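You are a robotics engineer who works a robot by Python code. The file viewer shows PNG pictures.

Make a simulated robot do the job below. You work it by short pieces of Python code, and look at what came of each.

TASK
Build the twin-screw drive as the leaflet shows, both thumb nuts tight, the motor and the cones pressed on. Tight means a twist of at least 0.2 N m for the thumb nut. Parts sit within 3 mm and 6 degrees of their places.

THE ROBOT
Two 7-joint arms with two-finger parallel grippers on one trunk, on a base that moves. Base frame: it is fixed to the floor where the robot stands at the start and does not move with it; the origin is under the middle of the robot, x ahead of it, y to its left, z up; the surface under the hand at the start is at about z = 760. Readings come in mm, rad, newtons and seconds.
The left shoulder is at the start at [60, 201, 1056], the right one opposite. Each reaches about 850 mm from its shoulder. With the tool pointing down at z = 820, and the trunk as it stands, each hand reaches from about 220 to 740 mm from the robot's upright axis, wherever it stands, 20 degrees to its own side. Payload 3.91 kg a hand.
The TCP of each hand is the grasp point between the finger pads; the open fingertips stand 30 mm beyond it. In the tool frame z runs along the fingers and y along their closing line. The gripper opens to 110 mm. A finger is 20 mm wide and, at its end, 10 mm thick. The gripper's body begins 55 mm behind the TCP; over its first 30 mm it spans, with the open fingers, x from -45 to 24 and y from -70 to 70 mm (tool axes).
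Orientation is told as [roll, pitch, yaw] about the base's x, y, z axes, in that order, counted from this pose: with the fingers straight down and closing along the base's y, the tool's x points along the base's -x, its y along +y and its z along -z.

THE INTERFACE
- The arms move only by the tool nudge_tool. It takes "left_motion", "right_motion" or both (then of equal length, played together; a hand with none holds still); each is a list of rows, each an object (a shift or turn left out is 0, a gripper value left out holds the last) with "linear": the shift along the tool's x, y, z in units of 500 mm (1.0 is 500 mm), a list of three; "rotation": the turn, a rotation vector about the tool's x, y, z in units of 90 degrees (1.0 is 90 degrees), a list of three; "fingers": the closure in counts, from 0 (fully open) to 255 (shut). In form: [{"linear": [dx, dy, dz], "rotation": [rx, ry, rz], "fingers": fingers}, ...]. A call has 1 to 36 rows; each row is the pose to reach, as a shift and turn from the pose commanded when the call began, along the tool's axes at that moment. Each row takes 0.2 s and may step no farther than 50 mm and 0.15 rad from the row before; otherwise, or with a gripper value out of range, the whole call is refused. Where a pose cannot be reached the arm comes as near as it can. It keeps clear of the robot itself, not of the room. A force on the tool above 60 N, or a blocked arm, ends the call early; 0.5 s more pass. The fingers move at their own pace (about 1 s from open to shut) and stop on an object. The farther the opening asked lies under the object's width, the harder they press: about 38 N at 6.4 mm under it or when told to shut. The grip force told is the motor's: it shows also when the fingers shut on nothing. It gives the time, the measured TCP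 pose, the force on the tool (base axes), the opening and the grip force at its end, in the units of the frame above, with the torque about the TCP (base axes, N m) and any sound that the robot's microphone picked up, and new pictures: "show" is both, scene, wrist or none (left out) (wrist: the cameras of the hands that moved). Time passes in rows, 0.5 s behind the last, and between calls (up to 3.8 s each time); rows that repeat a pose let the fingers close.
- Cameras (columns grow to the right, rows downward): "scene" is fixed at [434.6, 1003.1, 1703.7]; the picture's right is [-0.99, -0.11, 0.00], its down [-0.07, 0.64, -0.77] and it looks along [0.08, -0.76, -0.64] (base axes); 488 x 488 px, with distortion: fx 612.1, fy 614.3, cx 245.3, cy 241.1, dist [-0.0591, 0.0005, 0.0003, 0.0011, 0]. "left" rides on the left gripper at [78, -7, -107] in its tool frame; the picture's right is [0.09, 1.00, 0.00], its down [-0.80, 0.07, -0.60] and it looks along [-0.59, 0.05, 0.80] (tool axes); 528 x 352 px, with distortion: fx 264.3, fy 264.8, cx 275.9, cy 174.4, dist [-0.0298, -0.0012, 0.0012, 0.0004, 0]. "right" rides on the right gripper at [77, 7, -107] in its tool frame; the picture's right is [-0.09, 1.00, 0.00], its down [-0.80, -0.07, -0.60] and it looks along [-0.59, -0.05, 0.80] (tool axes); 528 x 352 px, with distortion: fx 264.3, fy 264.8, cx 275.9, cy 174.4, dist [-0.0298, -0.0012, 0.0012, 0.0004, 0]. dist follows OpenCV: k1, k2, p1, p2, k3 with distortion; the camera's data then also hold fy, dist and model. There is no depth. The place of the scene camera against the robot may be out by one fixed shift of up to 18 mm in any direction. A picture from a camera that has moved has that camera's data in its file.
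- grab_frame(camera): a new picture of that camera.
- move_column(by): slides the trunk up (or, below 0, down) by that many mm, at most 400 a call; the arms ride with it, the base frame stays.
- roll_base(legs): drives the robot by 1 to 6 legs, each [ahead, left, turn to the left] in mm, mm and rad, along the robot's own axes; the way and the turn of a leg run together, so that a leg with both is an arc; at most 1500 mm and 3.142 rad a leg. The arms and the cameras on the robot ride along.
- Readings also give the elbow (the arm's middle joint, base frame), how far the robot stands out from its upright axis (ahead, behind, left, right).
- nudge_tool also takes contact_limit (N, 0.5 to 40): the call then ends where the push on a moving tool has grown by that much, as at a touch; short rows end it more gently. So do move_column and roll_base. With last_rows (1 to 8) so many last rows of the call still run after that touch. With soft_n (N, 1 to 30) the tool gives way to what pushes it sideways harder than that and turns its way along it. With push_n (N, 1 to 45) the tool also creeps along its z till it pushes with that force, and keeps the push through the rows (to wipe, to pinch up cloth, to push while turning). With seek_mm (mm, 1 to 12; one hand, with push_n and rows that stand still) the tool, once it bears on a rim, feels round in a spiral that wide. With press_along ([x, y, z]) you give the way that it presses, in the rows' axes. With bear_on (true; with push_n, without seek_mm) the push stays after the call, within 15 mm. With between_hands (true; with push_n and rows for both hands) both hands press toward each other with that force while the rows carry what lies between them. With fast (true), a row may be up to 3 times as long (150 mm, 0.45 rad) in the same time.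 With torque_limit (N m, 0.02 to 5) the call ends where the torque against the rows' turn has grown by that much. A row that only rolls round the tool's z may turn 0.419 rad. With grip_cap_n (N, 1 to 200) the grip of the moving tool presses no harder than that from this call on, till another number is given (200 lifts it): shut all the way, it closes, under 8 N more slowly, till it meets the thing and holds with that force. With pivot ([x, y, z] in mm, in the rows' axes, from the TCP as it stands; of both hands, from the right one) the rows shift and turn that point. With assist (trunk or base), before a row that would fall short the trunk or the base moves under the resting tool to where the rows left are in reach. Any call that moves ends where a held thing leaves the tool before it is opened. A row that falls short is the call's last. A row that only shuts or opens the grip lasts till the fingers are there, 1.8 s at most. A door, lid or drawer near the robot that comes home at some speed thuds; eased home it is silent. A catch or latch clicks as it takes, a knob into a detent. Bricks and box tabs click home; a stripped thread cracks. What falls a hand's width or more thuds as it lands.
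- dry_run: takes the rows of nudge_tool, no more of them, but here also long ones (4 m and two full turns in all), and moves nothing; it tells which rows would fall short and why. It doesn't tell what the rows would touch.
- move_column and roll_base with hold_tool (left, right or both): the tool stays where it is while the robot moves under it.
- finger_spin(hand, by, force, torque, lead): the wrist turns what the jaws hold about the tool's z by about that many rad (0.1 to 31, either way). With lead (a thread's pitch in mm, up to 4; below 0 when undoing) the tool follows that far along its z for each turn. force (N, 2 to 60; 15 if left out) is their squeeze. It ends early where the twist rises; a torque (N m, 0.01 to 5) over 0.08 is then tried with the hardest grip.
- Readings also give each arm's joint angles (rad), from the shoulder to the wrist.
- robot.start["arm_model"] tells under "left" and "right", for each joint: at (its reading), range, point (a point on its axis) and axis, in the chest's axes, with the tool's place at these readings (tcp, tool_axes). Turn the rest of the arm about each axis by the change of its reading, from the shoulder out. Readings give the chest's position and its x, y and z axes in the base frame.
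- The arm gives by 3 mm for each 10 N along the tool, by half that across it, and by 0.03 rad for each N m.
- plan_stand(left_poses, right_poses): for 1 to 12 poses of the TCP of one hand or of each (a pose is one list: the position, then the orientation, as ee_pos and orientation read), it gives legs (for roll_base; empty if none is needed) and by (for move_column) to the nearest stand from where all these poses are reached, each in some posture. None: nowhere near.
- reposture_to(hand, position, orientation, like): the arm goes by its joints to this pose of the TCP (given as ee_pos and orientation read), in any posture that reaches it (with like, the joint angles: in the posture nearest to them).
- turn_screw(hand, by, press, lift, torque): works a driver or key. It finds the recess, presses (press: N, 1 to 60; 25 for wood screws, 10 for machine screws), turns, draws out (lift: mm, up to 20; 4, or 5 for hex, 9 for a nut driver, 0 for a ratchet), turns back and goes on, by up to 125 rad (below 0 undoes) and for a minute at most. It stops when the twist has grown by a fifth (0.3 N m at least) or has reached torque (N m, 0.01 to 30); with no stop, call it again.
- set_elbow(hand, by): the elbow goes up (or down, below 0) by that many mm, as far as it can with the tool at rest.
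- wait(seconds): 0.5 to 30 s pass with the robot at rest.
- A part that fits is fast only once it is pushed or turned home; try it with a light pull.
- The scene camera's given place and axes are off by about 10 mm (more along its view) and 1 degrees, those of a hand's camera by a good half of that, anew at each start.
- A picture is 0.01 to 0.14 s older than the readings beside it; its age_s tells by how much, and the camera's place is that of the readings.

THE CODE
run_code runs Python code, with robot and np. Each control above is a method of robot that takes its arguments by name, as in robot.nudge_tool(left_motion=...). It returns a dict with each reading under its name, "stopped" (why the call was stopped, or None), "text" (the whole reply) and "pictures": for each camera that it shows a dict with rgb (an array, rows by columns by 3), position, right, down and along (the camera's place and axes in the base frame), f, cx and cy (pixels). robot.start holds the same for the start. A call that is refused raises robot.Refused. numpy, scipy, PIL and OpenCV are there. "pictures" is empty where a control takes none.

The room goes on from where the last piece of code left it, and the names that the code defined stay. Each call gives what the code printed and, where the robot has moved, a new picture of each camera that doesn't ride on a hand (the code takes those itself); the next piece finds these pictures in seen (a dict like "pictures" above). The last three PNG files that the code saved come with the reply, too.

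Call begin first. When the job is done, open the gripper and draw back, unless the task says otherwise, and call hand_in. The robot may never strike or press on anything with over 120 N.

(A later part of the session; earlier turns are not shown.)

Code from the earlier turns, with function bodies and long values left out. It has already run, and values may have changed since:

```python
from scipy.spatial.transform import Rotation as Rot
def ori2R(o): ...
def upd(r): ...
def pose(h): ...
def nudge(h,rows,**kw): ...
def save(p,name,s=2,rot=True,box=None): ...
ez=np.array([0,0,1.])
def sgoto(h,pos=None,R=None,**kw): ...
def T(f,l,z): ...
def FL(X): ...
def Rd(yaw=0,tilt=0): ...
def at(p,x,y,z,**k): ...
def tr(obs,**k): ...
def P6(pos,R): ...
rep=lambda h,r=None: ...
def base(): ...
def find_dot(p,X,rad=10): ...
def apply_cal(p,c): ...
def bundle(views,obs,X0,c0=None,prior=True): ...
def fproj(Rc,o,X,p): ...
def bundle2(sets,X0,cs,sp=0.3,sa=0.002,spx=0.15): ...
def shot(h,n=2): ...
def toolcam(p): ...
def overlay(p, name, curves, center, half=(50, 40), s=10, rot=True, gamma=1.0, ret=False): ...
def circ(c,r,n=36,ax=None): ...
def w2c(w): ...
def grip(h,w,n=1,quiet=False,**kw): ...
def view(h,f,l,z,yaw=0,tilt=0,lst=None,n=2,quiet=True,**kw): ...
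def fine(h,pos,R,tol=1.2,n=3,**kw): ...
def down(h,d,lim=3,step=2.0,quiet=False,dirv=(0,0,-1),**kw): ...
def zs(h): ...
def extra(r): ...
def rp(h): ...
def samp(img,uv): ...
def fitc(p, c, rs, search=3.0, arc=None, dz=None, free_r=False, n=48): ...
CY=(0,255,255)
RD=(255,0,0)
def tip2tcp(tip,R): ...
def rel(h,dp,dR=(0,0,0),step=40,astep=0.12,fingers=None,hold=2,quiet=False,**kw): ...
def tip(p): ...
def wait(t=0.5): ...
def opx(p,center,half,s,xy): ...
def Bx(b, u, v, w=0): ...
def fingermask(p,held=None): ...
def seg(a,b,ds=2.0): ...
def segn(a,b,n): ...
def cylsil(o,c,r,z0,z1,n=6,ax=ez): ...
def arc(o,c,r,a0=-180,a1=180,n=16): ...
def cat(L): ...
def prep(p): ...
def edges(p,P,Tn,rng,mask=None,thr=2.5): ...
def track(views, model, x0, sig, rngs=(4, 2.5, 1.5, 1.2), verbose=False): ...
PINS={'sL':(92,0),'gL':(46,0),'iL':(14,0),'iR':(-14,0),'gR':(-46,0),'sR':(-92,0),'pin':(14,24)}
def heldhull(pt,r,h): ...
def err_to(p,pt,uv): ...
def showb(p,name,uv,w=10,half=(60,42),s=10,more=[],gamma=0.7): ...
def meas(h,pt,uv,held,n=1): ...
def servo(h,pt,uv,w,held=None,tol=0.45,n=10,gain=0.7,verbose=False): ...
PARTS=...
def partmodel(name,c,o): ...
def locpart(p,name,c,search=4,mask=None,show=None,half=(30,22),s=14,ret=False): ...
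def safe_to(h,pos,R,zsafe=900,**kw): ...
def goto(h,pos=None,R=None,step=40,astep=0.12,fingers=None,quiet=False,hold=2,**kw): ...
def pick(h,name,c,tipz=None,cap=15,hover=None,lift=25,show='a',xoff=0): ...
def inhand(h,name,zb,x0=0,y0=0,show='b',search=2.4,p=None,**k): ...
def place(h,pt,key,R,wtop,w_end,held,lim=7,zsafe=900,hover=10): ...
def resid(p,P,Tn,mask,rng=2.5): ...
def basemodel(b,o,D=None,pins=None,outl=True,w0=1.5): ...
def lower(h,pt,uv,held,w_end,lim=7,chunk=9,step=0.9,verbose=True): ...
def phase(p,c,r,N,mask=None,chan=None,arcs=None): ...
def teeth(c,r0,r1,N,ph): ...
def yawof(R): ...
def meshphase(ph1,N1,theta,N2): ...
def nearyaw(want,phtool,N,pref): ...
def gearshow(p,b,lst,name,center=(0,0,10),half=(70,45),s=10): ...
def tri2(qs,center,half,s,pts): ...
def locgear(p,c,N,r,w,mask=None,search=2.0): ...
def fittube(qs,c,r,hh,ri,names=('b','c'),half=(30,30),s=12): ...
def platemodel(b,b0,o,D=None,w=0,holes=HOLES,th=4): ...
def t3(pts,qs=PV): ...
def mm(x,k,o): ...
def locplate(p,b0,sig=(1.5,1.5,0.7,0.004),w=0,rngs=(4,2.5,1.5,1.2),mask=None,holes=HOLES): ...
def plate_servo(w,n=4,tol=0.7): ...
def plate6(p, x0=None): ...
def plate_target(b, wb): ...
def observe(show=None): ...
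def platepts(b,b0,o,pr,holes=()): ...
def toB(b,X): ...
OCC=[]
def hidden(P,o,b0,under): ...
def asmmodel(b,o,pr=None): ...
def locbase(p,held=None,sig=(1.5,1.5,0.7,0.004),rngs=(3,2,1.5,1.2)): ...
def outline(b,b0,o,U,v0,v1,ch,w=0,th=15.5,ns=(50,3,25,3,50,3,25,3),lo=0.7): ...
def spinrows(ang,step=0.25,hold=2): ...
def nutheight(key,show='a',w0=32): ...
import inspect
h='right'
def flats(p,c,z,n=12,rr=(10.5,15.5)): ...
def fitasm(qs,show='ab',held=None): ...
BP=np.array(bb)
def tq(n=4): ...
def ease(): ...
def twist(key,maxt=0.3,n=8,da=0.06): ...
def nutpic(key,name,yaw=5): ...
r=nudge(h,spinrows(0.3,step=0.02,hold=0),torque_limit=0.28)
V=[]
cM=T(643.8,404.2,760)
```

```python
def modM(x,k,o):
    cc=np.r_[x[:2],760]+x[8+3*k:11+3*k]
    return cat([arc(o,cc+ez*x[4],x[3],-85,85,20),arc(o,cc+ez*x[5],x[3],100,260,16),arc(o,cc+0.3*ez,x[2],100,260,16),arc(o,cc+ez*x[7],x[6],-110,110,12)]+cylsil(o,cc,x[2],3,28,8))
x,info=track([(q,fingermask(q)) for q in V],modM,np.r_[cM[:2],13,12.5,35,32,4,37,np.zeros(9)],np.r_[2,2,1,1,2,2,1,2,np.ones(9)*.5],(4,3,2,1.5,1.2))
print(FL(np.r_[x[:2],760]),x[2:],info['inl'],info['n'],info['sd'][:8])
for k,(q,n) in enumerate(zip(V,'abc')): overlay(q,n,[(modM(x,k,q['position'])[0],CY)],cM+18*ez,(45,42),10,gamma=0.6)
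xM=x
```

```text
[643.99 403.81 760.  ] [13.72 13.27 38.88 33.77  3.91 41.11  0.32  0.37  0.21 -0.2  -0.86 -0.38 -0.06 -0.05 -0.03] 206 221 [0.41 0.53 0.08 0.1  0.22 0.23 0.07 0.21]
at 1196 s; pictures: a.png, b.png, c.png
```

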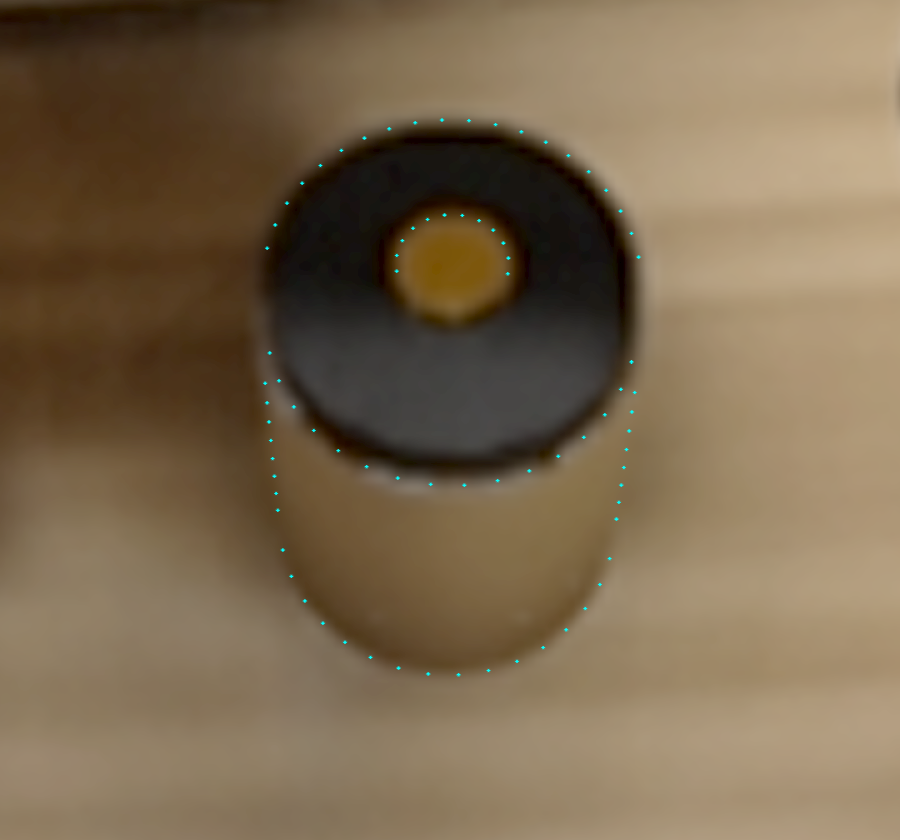

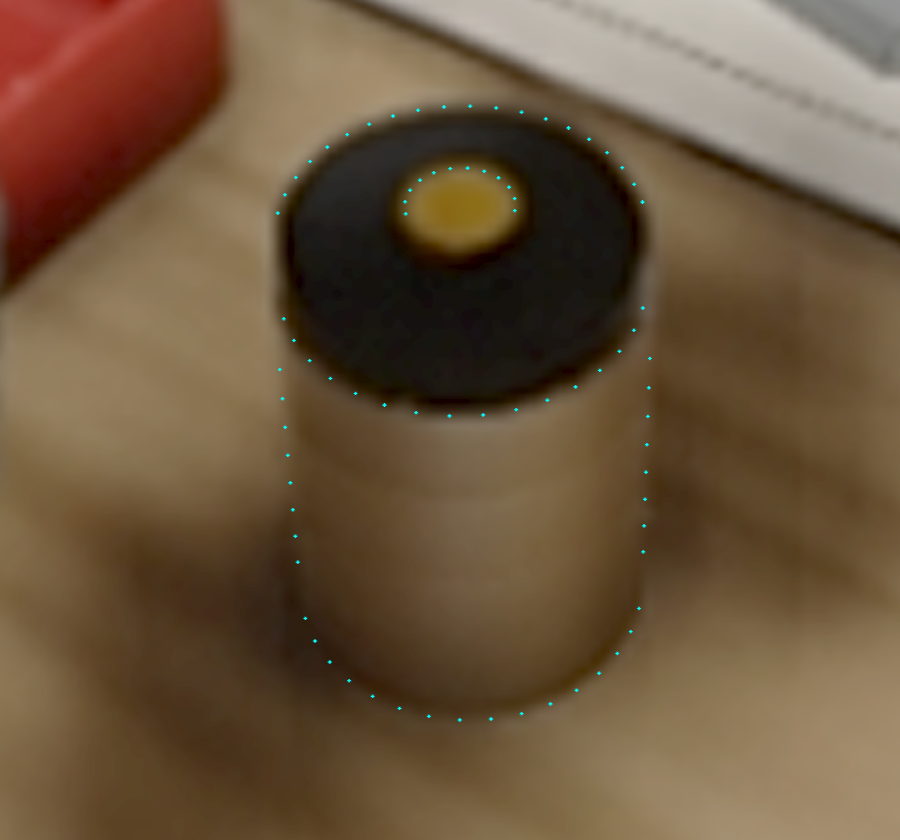

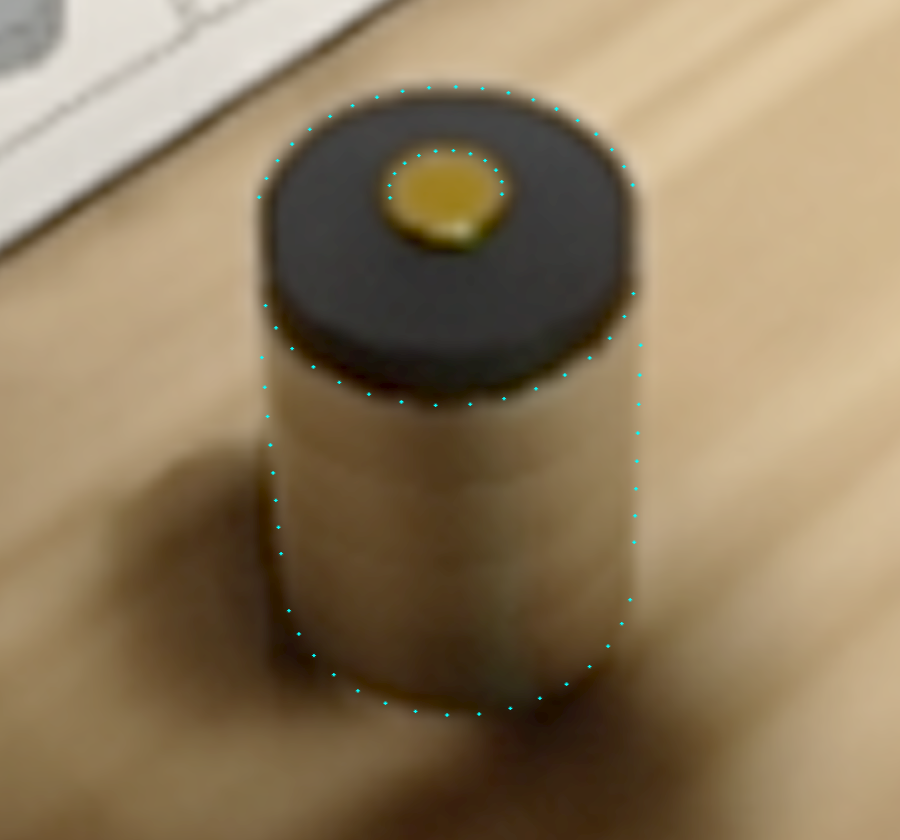

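```python
PARTS['motor']={'arcs':[(13.27,38.9,-85,85,20),(13.27,33.8,100,260,16),(13.72,0.3,100,260,16),(3.9,41.1,-110,110,12)],'cyl':[(13.72,3,28,6)],'h':41,'r':14}
cM=np.r_[xM[:2],760]
goto(h,np.r_[cM[:2],850],Rd(0,0),fingers=w2c(44),step=15)
z=pick(h,'motor',cM,tipz=770,cap=25,hover=790,lift=30,show='a')
ptM=inhand(h,'motor',30+z-760)
```

```text
right t 1198.3 fl [640.22 405.03 850.1 ] rpy [-0.17 -2.29 -5.47] F [-0.32  0.52 -0.3 ] T [ 0.01 -0.03 -0.02] w 44.1 gf 0.0 right hand out of reach, approached as far as the arm can: row 7 (row 7: joint 4 at its end (1 is at the shoulder); short by 4.0 mm and 0.105 rad)
   motor [644.65 404.53 760.  ] 71 / 76
   motor [644.73 404.5  760.  ] 71 / 76
   motor [645.2  404.58 760.  ] 66 / 75
   off [ 0.23 -0.69  0.  ]
right t 1203.5 fl [642.02 405.11 817.4 ] rpy [-0.11 -2.64 -5.53] Fm [-0.05  0.14  0.03] T [ 0.02  0.01 -0.01] w 26.6 gf 22.1 
   tip z 787.7158003539467 787.2476757271986 787.4
right t 1205.9 fl [641.06 401.91 848.1 ] rpy [-0.23 -2.58 -5.53] Fm [-0.15  0.04 -0.73] T [ 0.    0.   -0.02] w 26.6 gf 22.0 
   motor [643.23 401.73 791.59] 66 / 70
   in hand [ 1.04  0.31 57.64]
at 1206 s; pictures: scene, a.png, b.png
```

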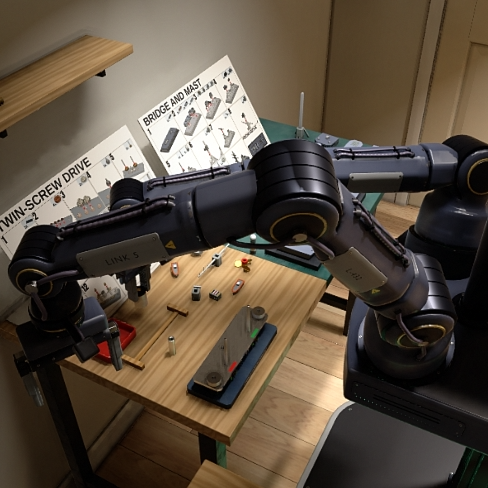

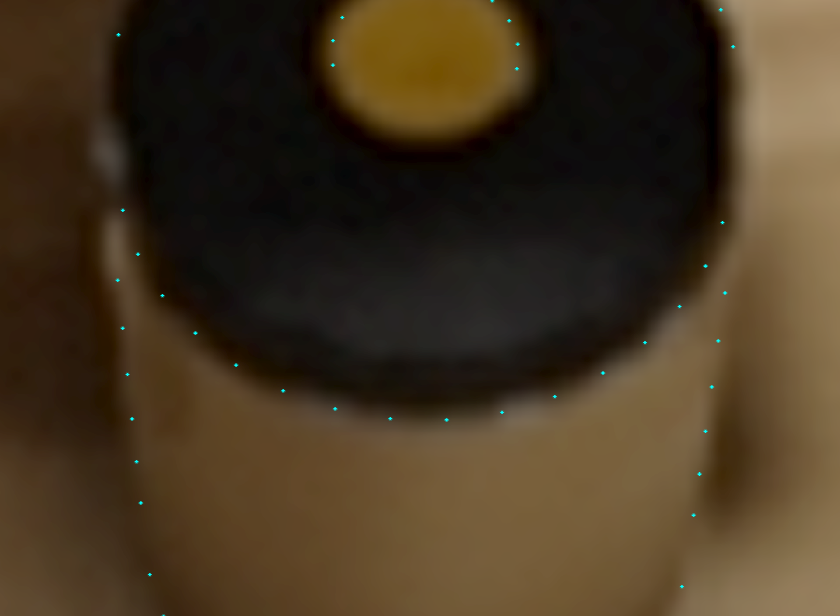

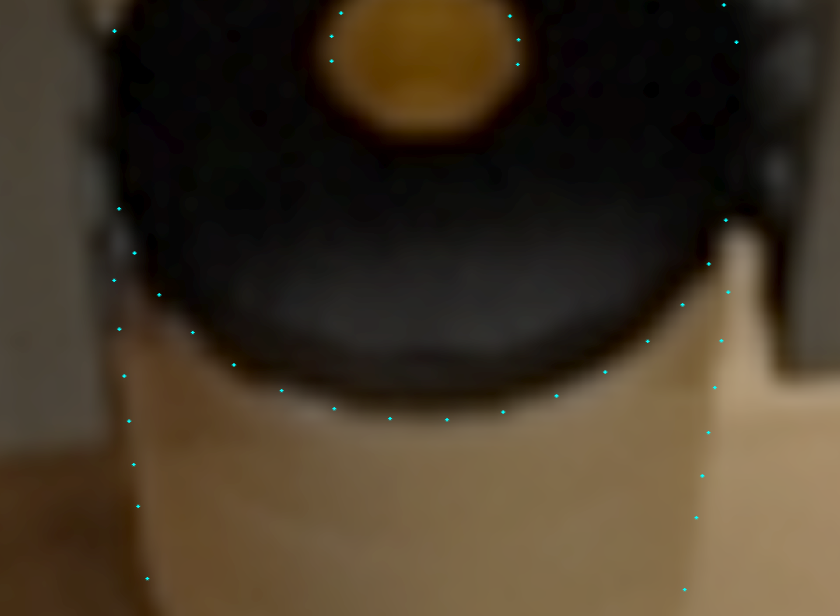

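```python
p0,R0=pose(h)
goto(h,T(600,400,875),None,step=15)
goto(h,T(512,390,860),None,step=20)
p=shot(h,2); save(p,'a',2); print(FL(p['tcp']),FL(p['R'][:,2]))
```

```text
right t 1208.3 fl [604.5  380.62 875.5 ] rpy [-0.23 -2.58 -5.53] Fm [ 0.01  0.02 -0.77] T [-0.01 -0.01  0.05] w 26.6 gf 22.3 
SHORT [ -3.16 -19.64   0.5 ] 
right t 1209.9 fl [518.95 347.54 865.1 ] rpy [-0.23 -2.58 -5.53] Fm [-0.42 -0.32 -0.65] T [0.02 0.02 0.  ] w 26.6 gf 21.9 
SHORT [ -9.6  -41.94   5.1 ] 
[519.31 347.71 863.76] [ 0.04 -0.01 -1.  ]
at 1210 s; pictures: scene, a.png
```

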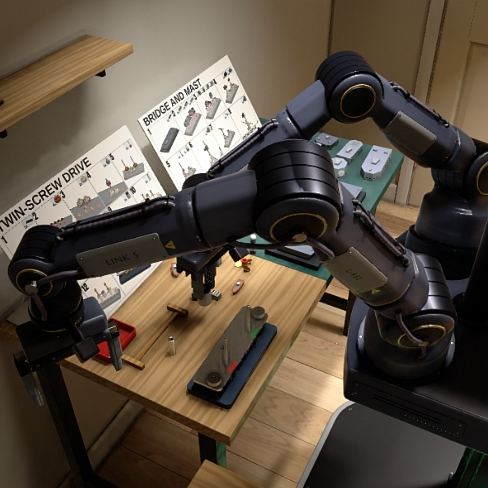

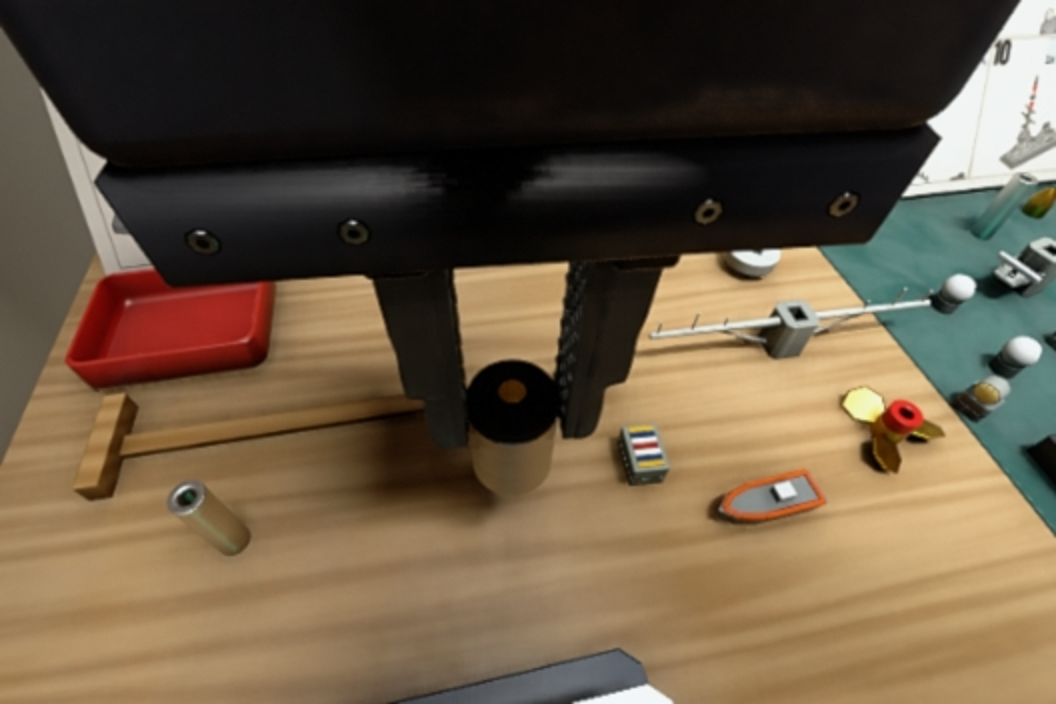

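```python
import types
used=set()
for n,f in list(globals().items()):
    if isinstance(f,types.FunctionType):
        def names(co):
            s=set(co.co_names)
            for c in co.co_consts:
                if isinstance(c,types.CodeType): s|=names(c)
            return s
        used|={k for k in names(f.__code__) if k in globals() and not callable(globals()[k]) and not isinstance(globals()[k],types.ModuleType)}
print(sorted(used))
```

```text
['BD', 'BP', 'CAL', 'CAM', 'CY', 'HOLES', 'LB', 'MG', 'OCC', 'P0b', 'PARTS', 'PD', 'PH_R', 'PH_t', 'PINS', 'PLT', 'PREL', 'PV', 'R0', 'RD', 'ST', 'STUDS', 'TC', 'TY', 'Y', 'ZB', 'cen', 'ef', 'el', 'ez', 'h', 'heldN', 'keys', 'ln', 'lu', 'robot', 'x']
at 1210 s; pictures: none, as the robot has not moved
```

```python
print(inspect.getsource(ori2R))
R0=np.diag([-1.,1,-1])
print(np.degrees(Rot.from_matrix(pose(h)[1]@p['R'].T).as_rotvec()))
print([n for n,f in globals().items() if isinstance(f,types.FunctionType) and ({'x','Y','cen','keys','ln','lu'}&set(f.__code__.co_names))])
```

```text
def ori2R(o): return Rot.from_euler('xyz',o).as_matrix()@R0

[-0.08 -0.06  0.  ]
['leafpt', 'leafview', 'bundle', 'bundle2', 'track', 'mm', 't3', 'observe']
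at 1210 s; pictures: none, as the robot has not moved
```

```python
goto(h,T(508,385,835),None,step=15)
r=down(h,24,2.5,1.0)
grip(h,44,n=2)
goto(h,T(510,385,838),Rd(0,0),step=8)
p=shot(h,2); cM=locpart(p,'motor',T(510,385,760),4,mask=fingermask(p),show=None)
z=pick(h,'motor',cM,tipz=770,cap=25,hover=785,lift=30,show='a')
ptM=inhand(h,'motor',30+z-760)
```

```text
right t 1211.1 fl [508.51 382.92 833.  ] rpy [-0.23 -2.58 -5.53] Fm [-0.13  0.89 -0.87] T [ 0.02 -0.    0.01] w 26.6 gf 22.3 
right t 1215.2 fl [509.37 385.32 817.7 ] rpy [-0.23 -2.58 -5.53] F [-0.03 -0.45  0.1 ] T [-0.01  0.02 -0.06] w 26.6 gf 22.1 stopped in row 18 (right hand): the force on the tool changed by as much as was asked; the commanded pose now lies on the row's line, as far along as the tool got
right t 1216.0 fl [509.4  385.77 817.9 ] rpy [-0.34 -2.35 -5.53] Fm [ 0.25  0.08 -0.28] T [ 0.   -0.01 -0.02] w 43.6 gf 0.1 
right t 1217.1 fl [509.54 384.1  839.2 ] rpy [ 0.29 -0.34  0.03] Fm [-0.46  0.26 -0.25] T [-0.   -0.02 -0.01] w 43.6 gf 0.0 
   motor [511.4  385.59 760.  ] 67 / 72
   motor [511.16 385.97 760.  ] 64 / 74
   motor [509.71 386.76 760.  ] 63 / 74
   off [-0.48 -0.38  0.  ]
right t 1222.8 fl [510.76 385.35 800.  ] rpy [ 0.   -0.11 -0.09] Fm [ 0.25 -0.13  0.15] T [ 0.   -0.01 -0.01] w 26.9 gf 22.3 
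   tip z 770.0098672532201 770.5730657874624 770.0
right t 1224.3 fl [511.28 385.13 830.1 ] rpy [ 0.   -0.23 -0.03] Fm [ 0.19  0.17 -0.31] T [0.01 0.   0.  ] w 26.9 gf 22.1 
   motor [509.32 384.34 787.9 ] 64 / 72
   in hand [ 1.49  0.21 40.23]
at 1224 s; pictures: scene, a.png, b.png
```

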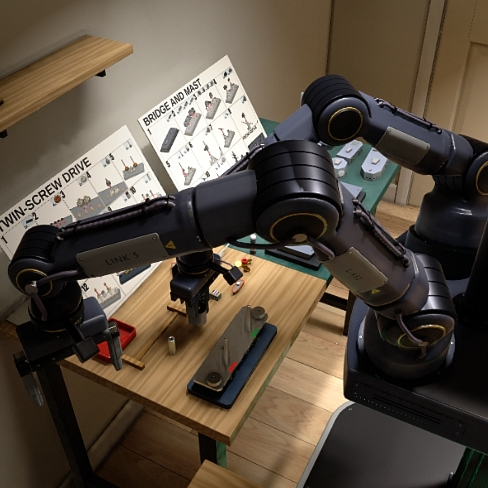

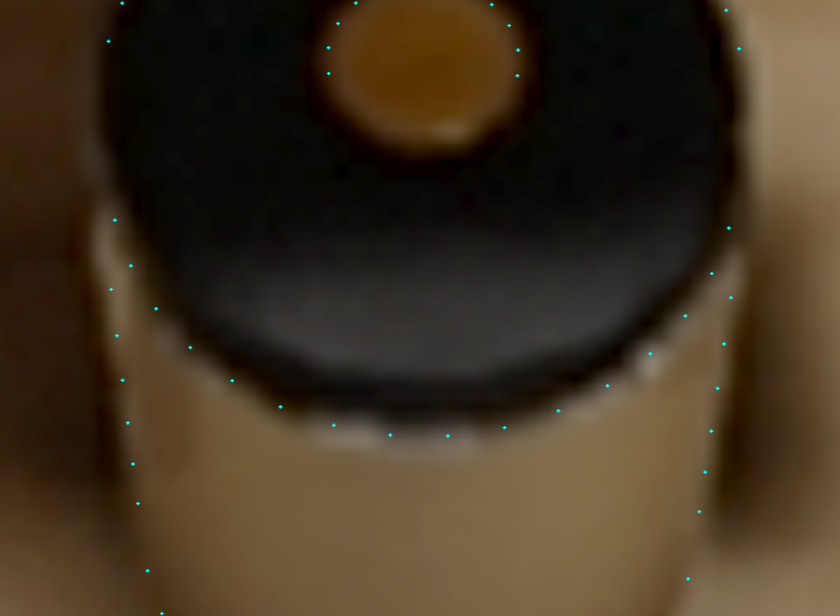

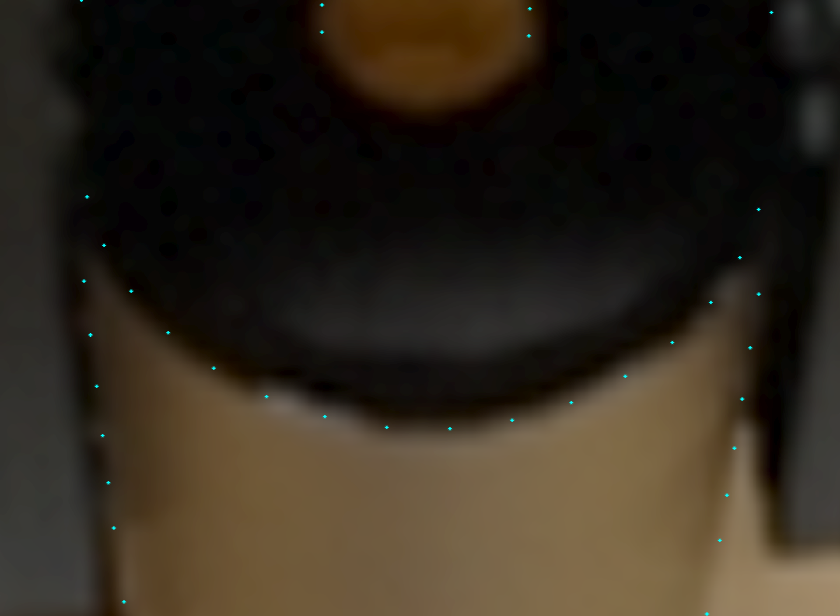

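```python
heldM=heldhull(ptM,14.3,42)
goto(h,T(505,390,900),None,step=15,quiet=True)
V=[]
view(h,478,405,885,-35,0,V,4)
view(h,482,436,880,0,0,V,4)
view(h,478,468,885,35,0,V,4)
for q,n in zip(V,'abc'):
    b=locbase(q,heldM); print(b,q['info']['inl'],q['info']['n'])
    overlay(q,n,[(circ(Bx(b,14,24,29.8),3,24),RD),(circ(Bx(b,14,24,35),1.5,24),CY)],Bx(b,14,24,32),(18,15),24,gamma=0.7)
```

```text
[404.67 422.29 775.55   0.02] 147 151
[404.55 422.14 774.23   0.02] 119 122
[405.31 422.66 773.89   0.02] 95 96
at 1232 s; pictures: scene, a.png, b.png, c.png
```

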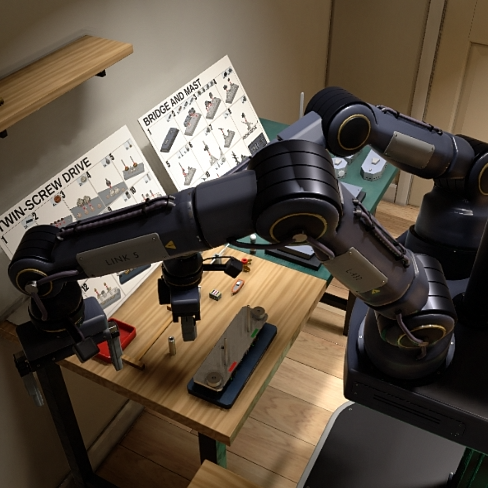

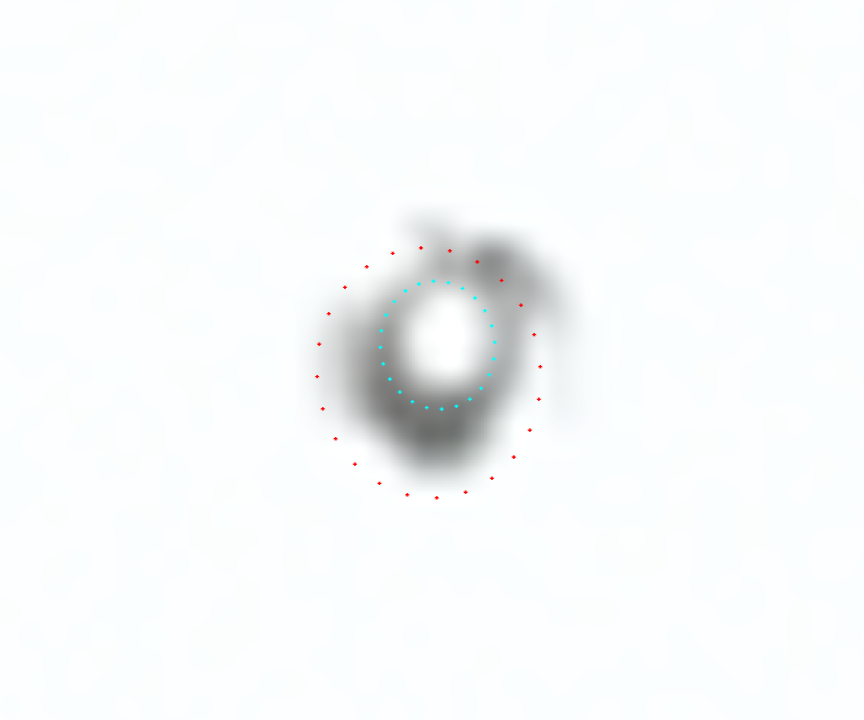

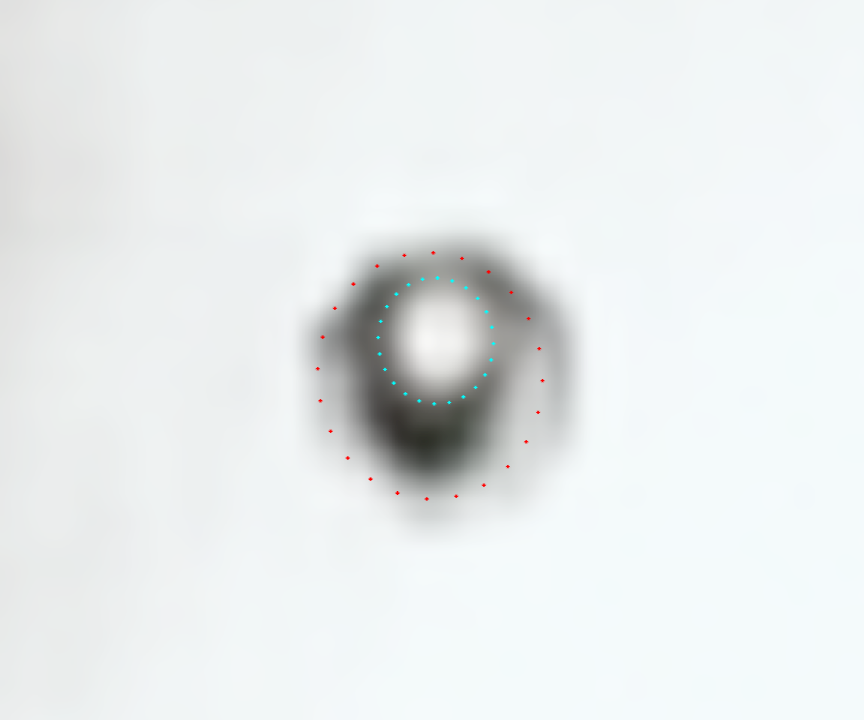

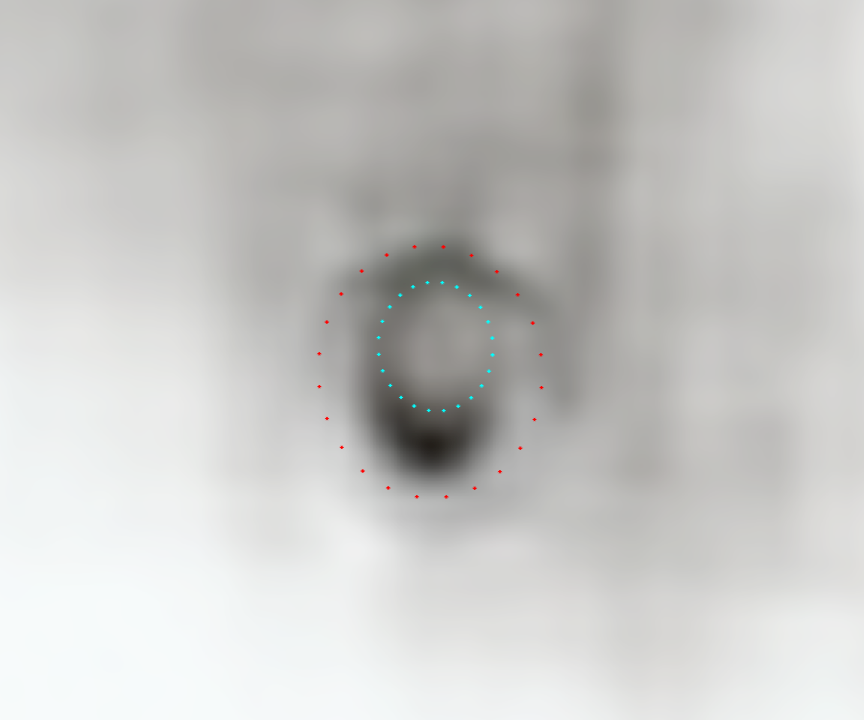

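```python
R=Rd(0,0)
goto(h,T(478,436,885),R,step=15,quiet=True)
safe_to(h,Bx(BP,14,24,46)-R@ptM,R,zsafe=885)
p=servo(h,ptM,PINS['pin'],37.2,heldM,tol=0.3,verbose=True)
pt2=inhand(h,'motor',ptM[2],ptM[0],show=None,search=1.2)
showb(p,'b',(14,24),30,(130,80),5)
```

```text
servo [-2.1  -1.3  -9.94]
  servo [-0.55  0.59 -0.47]
  servo [-0.46  0.45 -0.44]
  servo [-0.46 -0.02 -0.42]
  servo [-0.46  0.01 -0.4 ]
  servo [-0.53 -0.69 -0.37]
  servo [-0.44 -0.85 -0.32]
  servo [-0.03  0.1  -0.36]
  servo 7 [-0.03  0.1  -0.36] base [405.09 422.17 773.73] 1.27 112 143
   motor [428.91 436.66 811.29] 61 / 67
   in hand [ 1.39  0.28 40.22]
at 1241 s; pictures: scene, b.png
```

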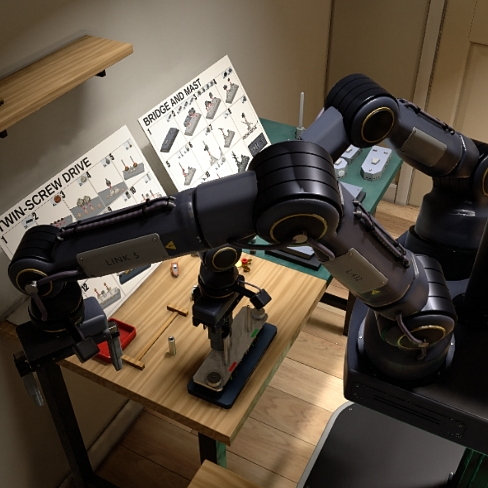

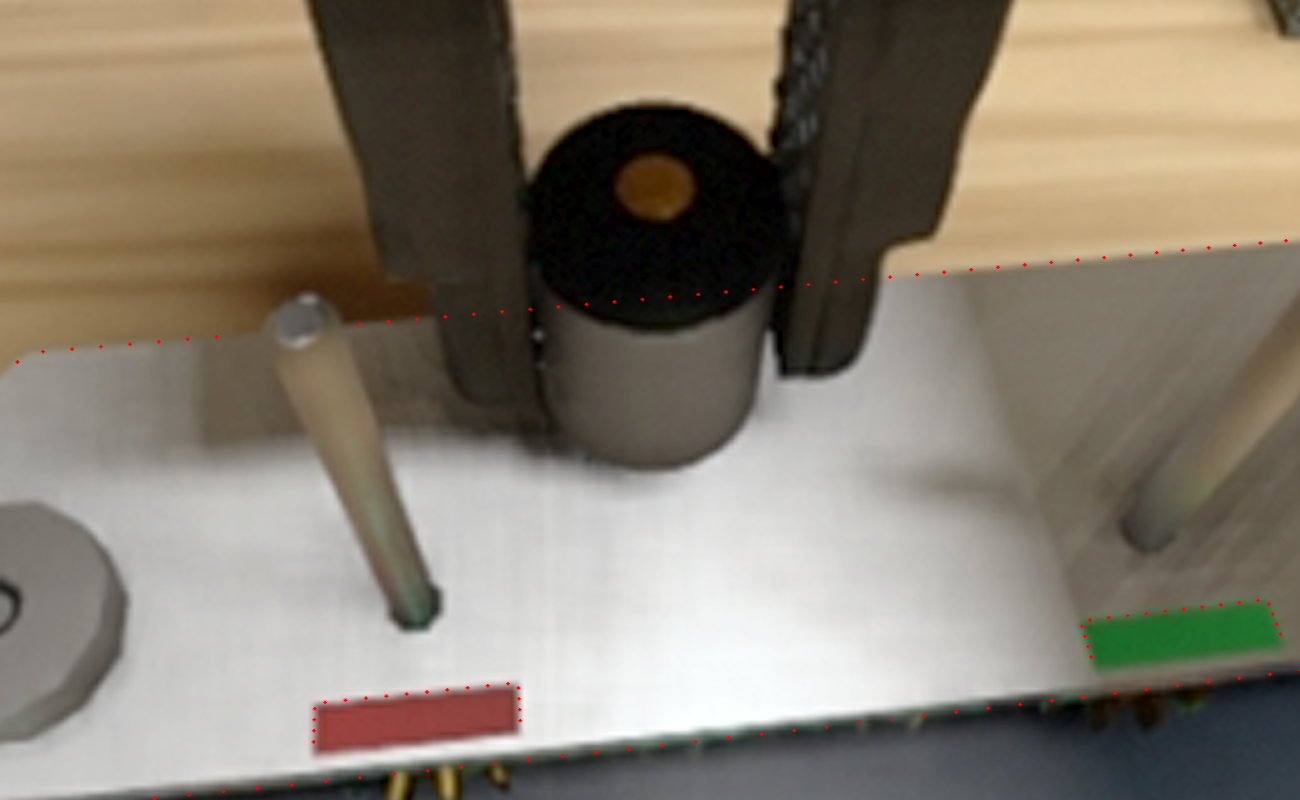

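```python
ptM=(ptM+pt2)/2
for i in range(2):
    r=nudge(h,[{}]*8,push_n=4); rp(h)
    cur,p=meas(h,ptM,PINS['pin'],heldM,2); print(cur, extra(r))
showb(p,'b',(14,24),30,(130,80),5)
```

```text
right t 1242.4 fl [427.38 436.97 845.2 ] rpy [-0.06  0.17  0.26] Fm [-1.26 -0.45  1.54] T [ 0.08 -0.13 -0.01] w 26.9 gf 22.7 heard: snap
[-0.99 -0.38 30.93] heard: snap
right t 1244.2 fl [427.38 436.97 845.2 ] rpy [-0.06  0.17  0.26] Fm [-3.86 -1.81  3.42] T [ 0.07 -0.08  0.04] w 26.9 gf 22.4 
[-0.99 -0.38 30.94]
at 1244 s; pictures: scene, b.png
```

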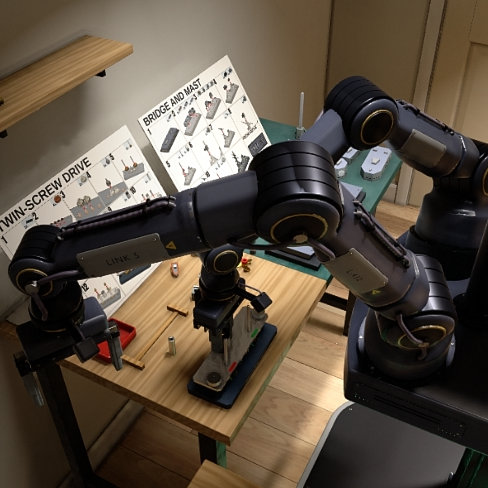

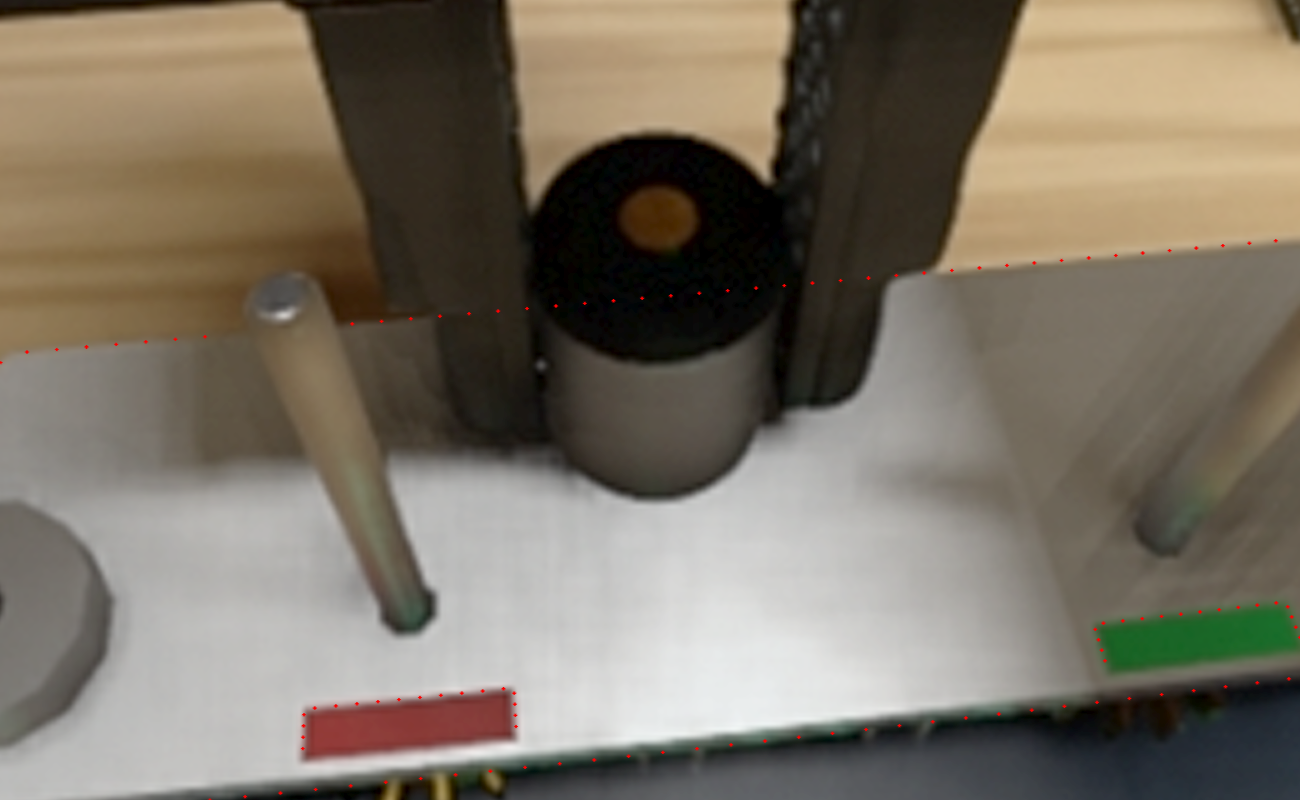

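```python
grip(h,0,grip_cap_n=200)
for f in (10,18):
    r=nudge(h,[{}]*8,push_n=f); rp(h)
    cur,p=meas(h,ptM,PINS['pin'],heldM,2); print(cur, extra(r))
pt2=inhand(h,'motor',ptM[2],ptM[0],show=None,search=1.2)
showb(p,'b',(14,24),30,(130,80),5)
```

```text
right t 1244.9 fl [427.47 437.01 845.2 ] rpy [-0.06  0.17  0.26] Fm [-4.09 -1.62  2.37] T [ 0.02 -0.08 -0.03] w 26.5 gf 37.0 
right t 1246.7 fl [427.47 437.01 845.2 ] rpy [-0.06  0.17  0.26] Fm [-4.3  -2.87  8.93] T [ 0.   -0.03 -0.02] w 26.5 gf 37.4 
[-0.99 -0.37 30.93] 
right t 1248.5 fl [427.47 437.01 845.2 ] rpy [-0.06  0.29  0.26] Fm [-5.63 -4.38 16.52] T [-0.03  0.04 -0.01] w 26.5 gf 37.1 
[-0.99 -0.37 30.92] 
   motor [426.47 436.77 806.55] 60 / 65
   in hand [ 1.32  0.21 40.22]
at 1249 s; pictures: scene, b.png
```

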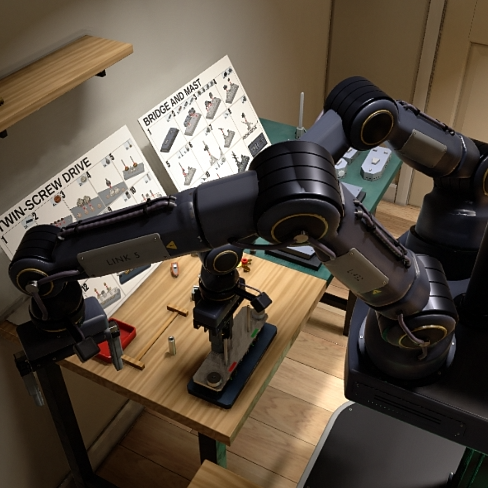

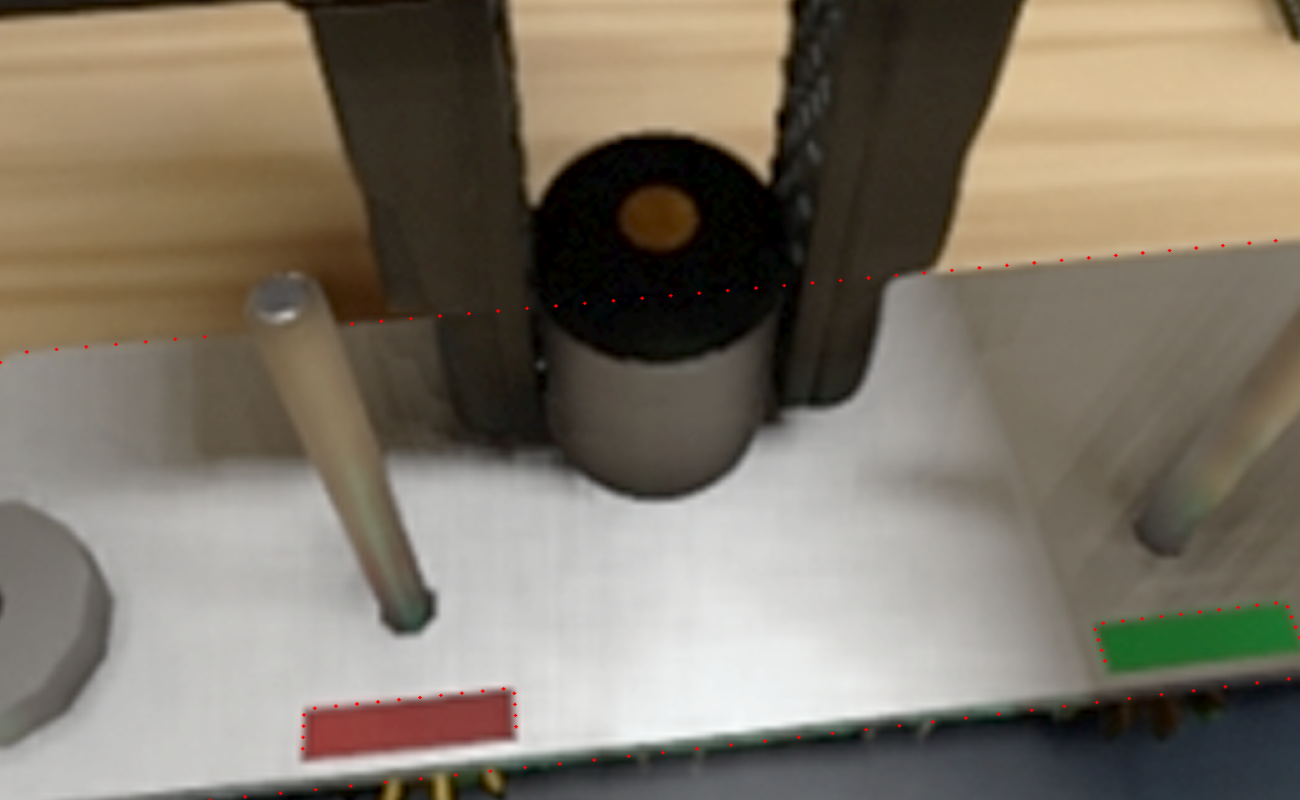

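```python
def unload(n=4,tol=1.2):
    for i in range(n):
        r=upd(robot.wait(seconds=0.5)); F=np.array(r[h+'_mean force'])
        if np.linalg.norm(F)<tol: break
        rel(h,F*[0.12,0.12,0.22],quiet=True,hold=1)
    print('  F',FL(F))
def pulltest(pt,key,held,lim=2.5):
    c0,_=meas(h,pt,PINS[key],held,2)
    for i in range(5):
        r=rel(h,[0,0,0.5],quiet=True,hold=3); F=FL(r[h+'_mean force']); c,p=meas(h,pt,PINS[key],held,1)
        print('  pull',F,c-c0,extra(r))
        if F[2]<-lim or c[2]-c0[2]>1.2: break
    return p
unload()
p=pulltest(ptM,'pin',heldM)
```

```text
F [1.26 2.17 1.55]
  pull [-0.68 -1.51 -0.63] [0.   0.01 0.01] 
  pull [-3.05 -1.83 -0.51] [ 0.01  0.01 -0.02] 
  pull [-2.32  0.48 -3.18] [-0.    0.01  0.01]
at 1255 s; pictures: scene
```

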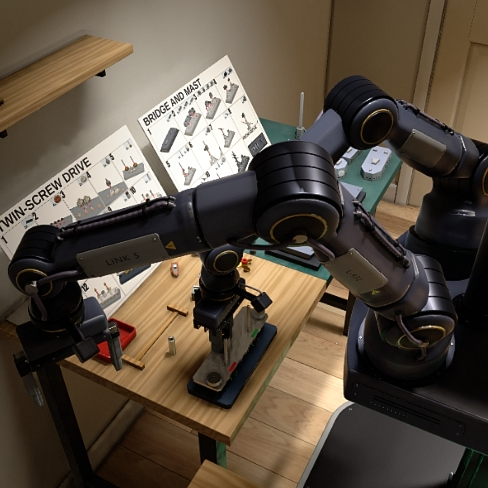

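```python
rel(h,[0,0,-0.9],quiet=True); unload(2)
grip(h,42,n=2)
r=rel(h,[0,0,70],step=12,contact_limit=4,quiet=True)
OCC.append((14,24,14,30,69))
p=shot(h,3); b=locbase(p); c=locpart(p,'motor',Bx(b,14,24,29.9),1.2,mask=fingermask(p),show='c'); print(toB(b,c))
V=[]
view(h,515,462,845,0,0,V,3,fingers=w2c(44))
view(h,515,445,835,35,12,V,3)
x=fittube(V,T(527.4,461.8,760),6,39.6,3.3,names=('a','b'),half=(35,38),s=11)
```

```text
F [-2.89  0.27  1.34]
right t 1258.9 fl [427.58 436.73 844.8 ] rpy [-0.17  0.17  0.26] Fm [-0.98  0.41 -0.41] T [ 0.01 -0.02  0.01] w 41.9 gf 0.2 
   motor [428.44 435.5  804.37] 64 / 74
[13.56 23.51 29.9 ]
[527.58 461.79 760.  ] [ 6.38 41.55  3.29 -0.03  0.25 -0.06  0.04 -0.96  0.02] 94 115
at 1266 s; pictures: scene, c.png, a.png, b.png
```

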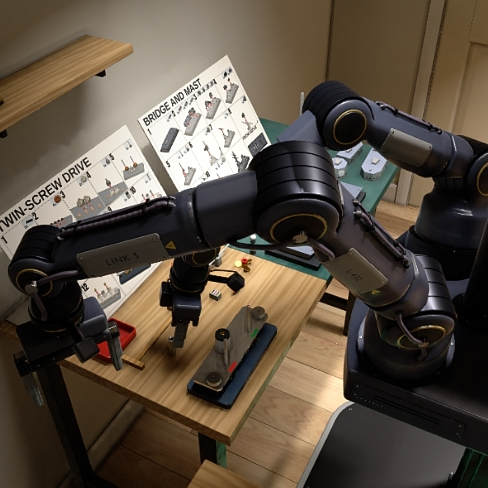

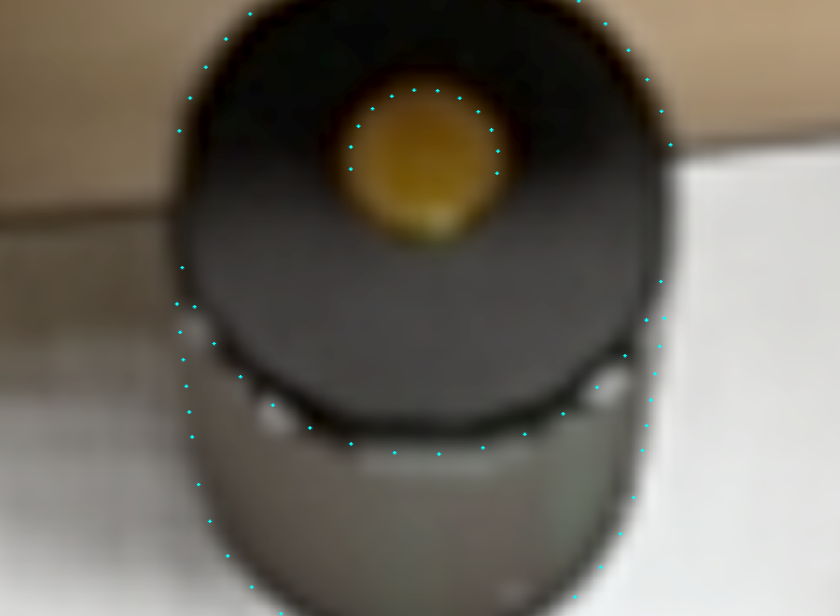

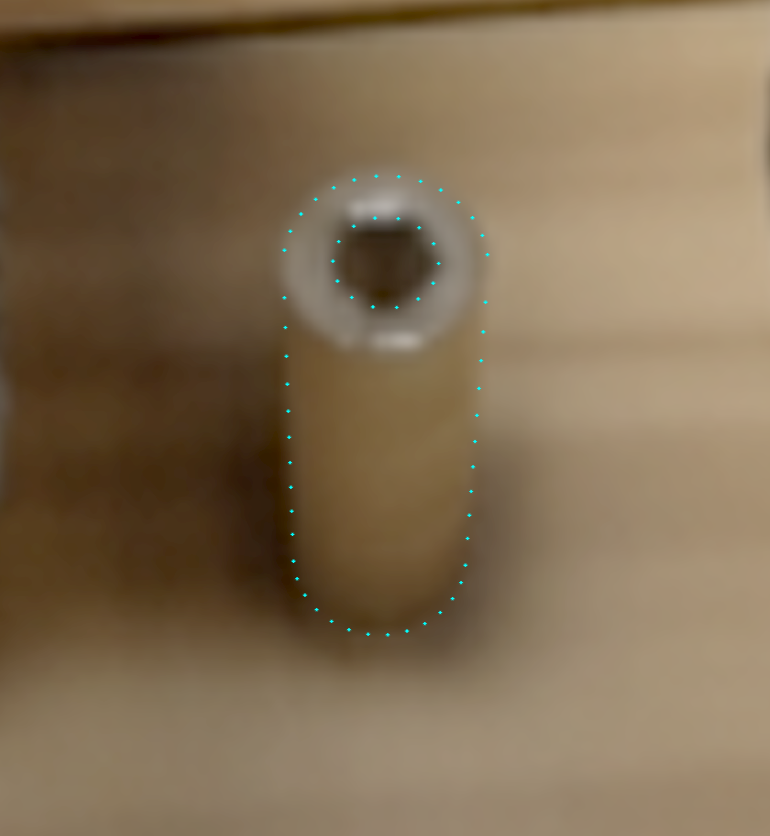

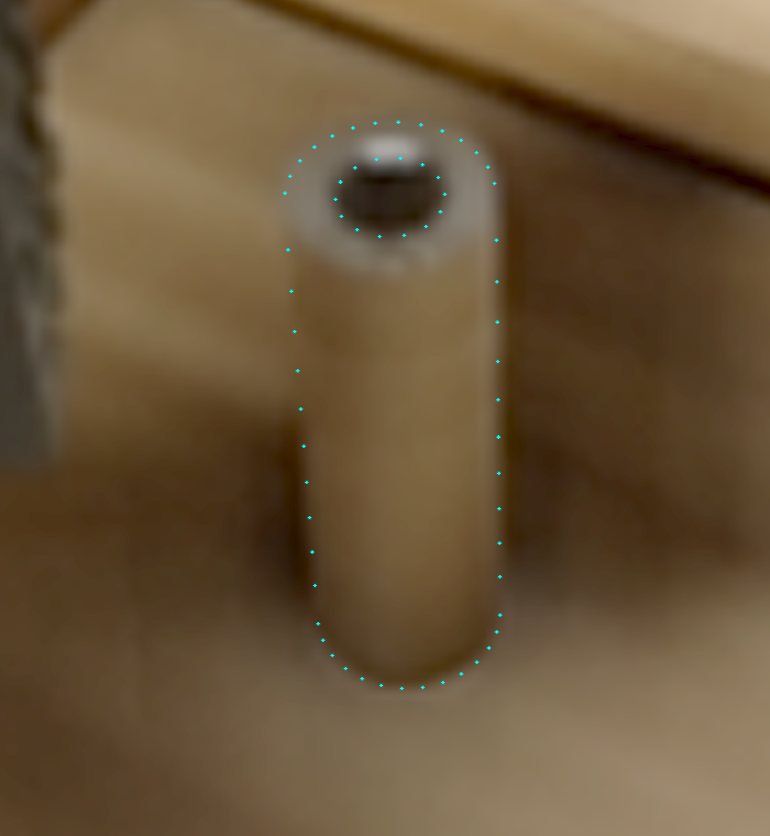

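```python
PARTS['sleeve']={'arcs':[(6.38,41.5,-90,90,14),(6.38,0.2,100,260,10),(3.3,41.5,-180,180,14)],'cyl':[(6.38,2,38,8)],'h':41.5,'r':6.5}
cS=np.r_[x[:2],760]
goto(h,np.r_[cS[:2],845],Rd(0,0),fingers=w2c(30),step=15)
z=pick(h,'sleeve',cS,tipz=780,cap=18,hover=790,lift=30,show='a')
ptS=inhand(h,'sleeve',30+z-760)
```

```text
right t 1267.3 fl [528.64 462.75 844.  ] rpy [-0.4   0.06  0.03] Fm [ 0.09 -0.01 -0.02] T [ 0.03  0.04 -0.01] w 29.5 gf 0.1 
   sleeve [527.86 461.55 760.  ] 42 / 51
   off [-0.02  0.02  0.  ]
right t 1273.1 fl [526.53 462.1  809.7 ] rpy [-0.17 -0.06  0.14] Fm [ 0.02  0.01 -0.06] T [ 0.02 -0.    0.04] w 12.0 gf 14.0 
   tip z 778.1927241986771 780.2831946372986 779.7
right t 1275.6 fl [526.99 460.45 839.9 ] rpy [-0.11 -0.17  0.26] Fm [-0.12  0.09 -0.14] T [0.   0.   0.02] w 11.9 gf 18.2 
   sleeve [529.23 460.13 789.93] 28 / 41
   in hand [-1.64  0.35 49.46]
at 1276 s; pictures: scene, a.png, b.png
```

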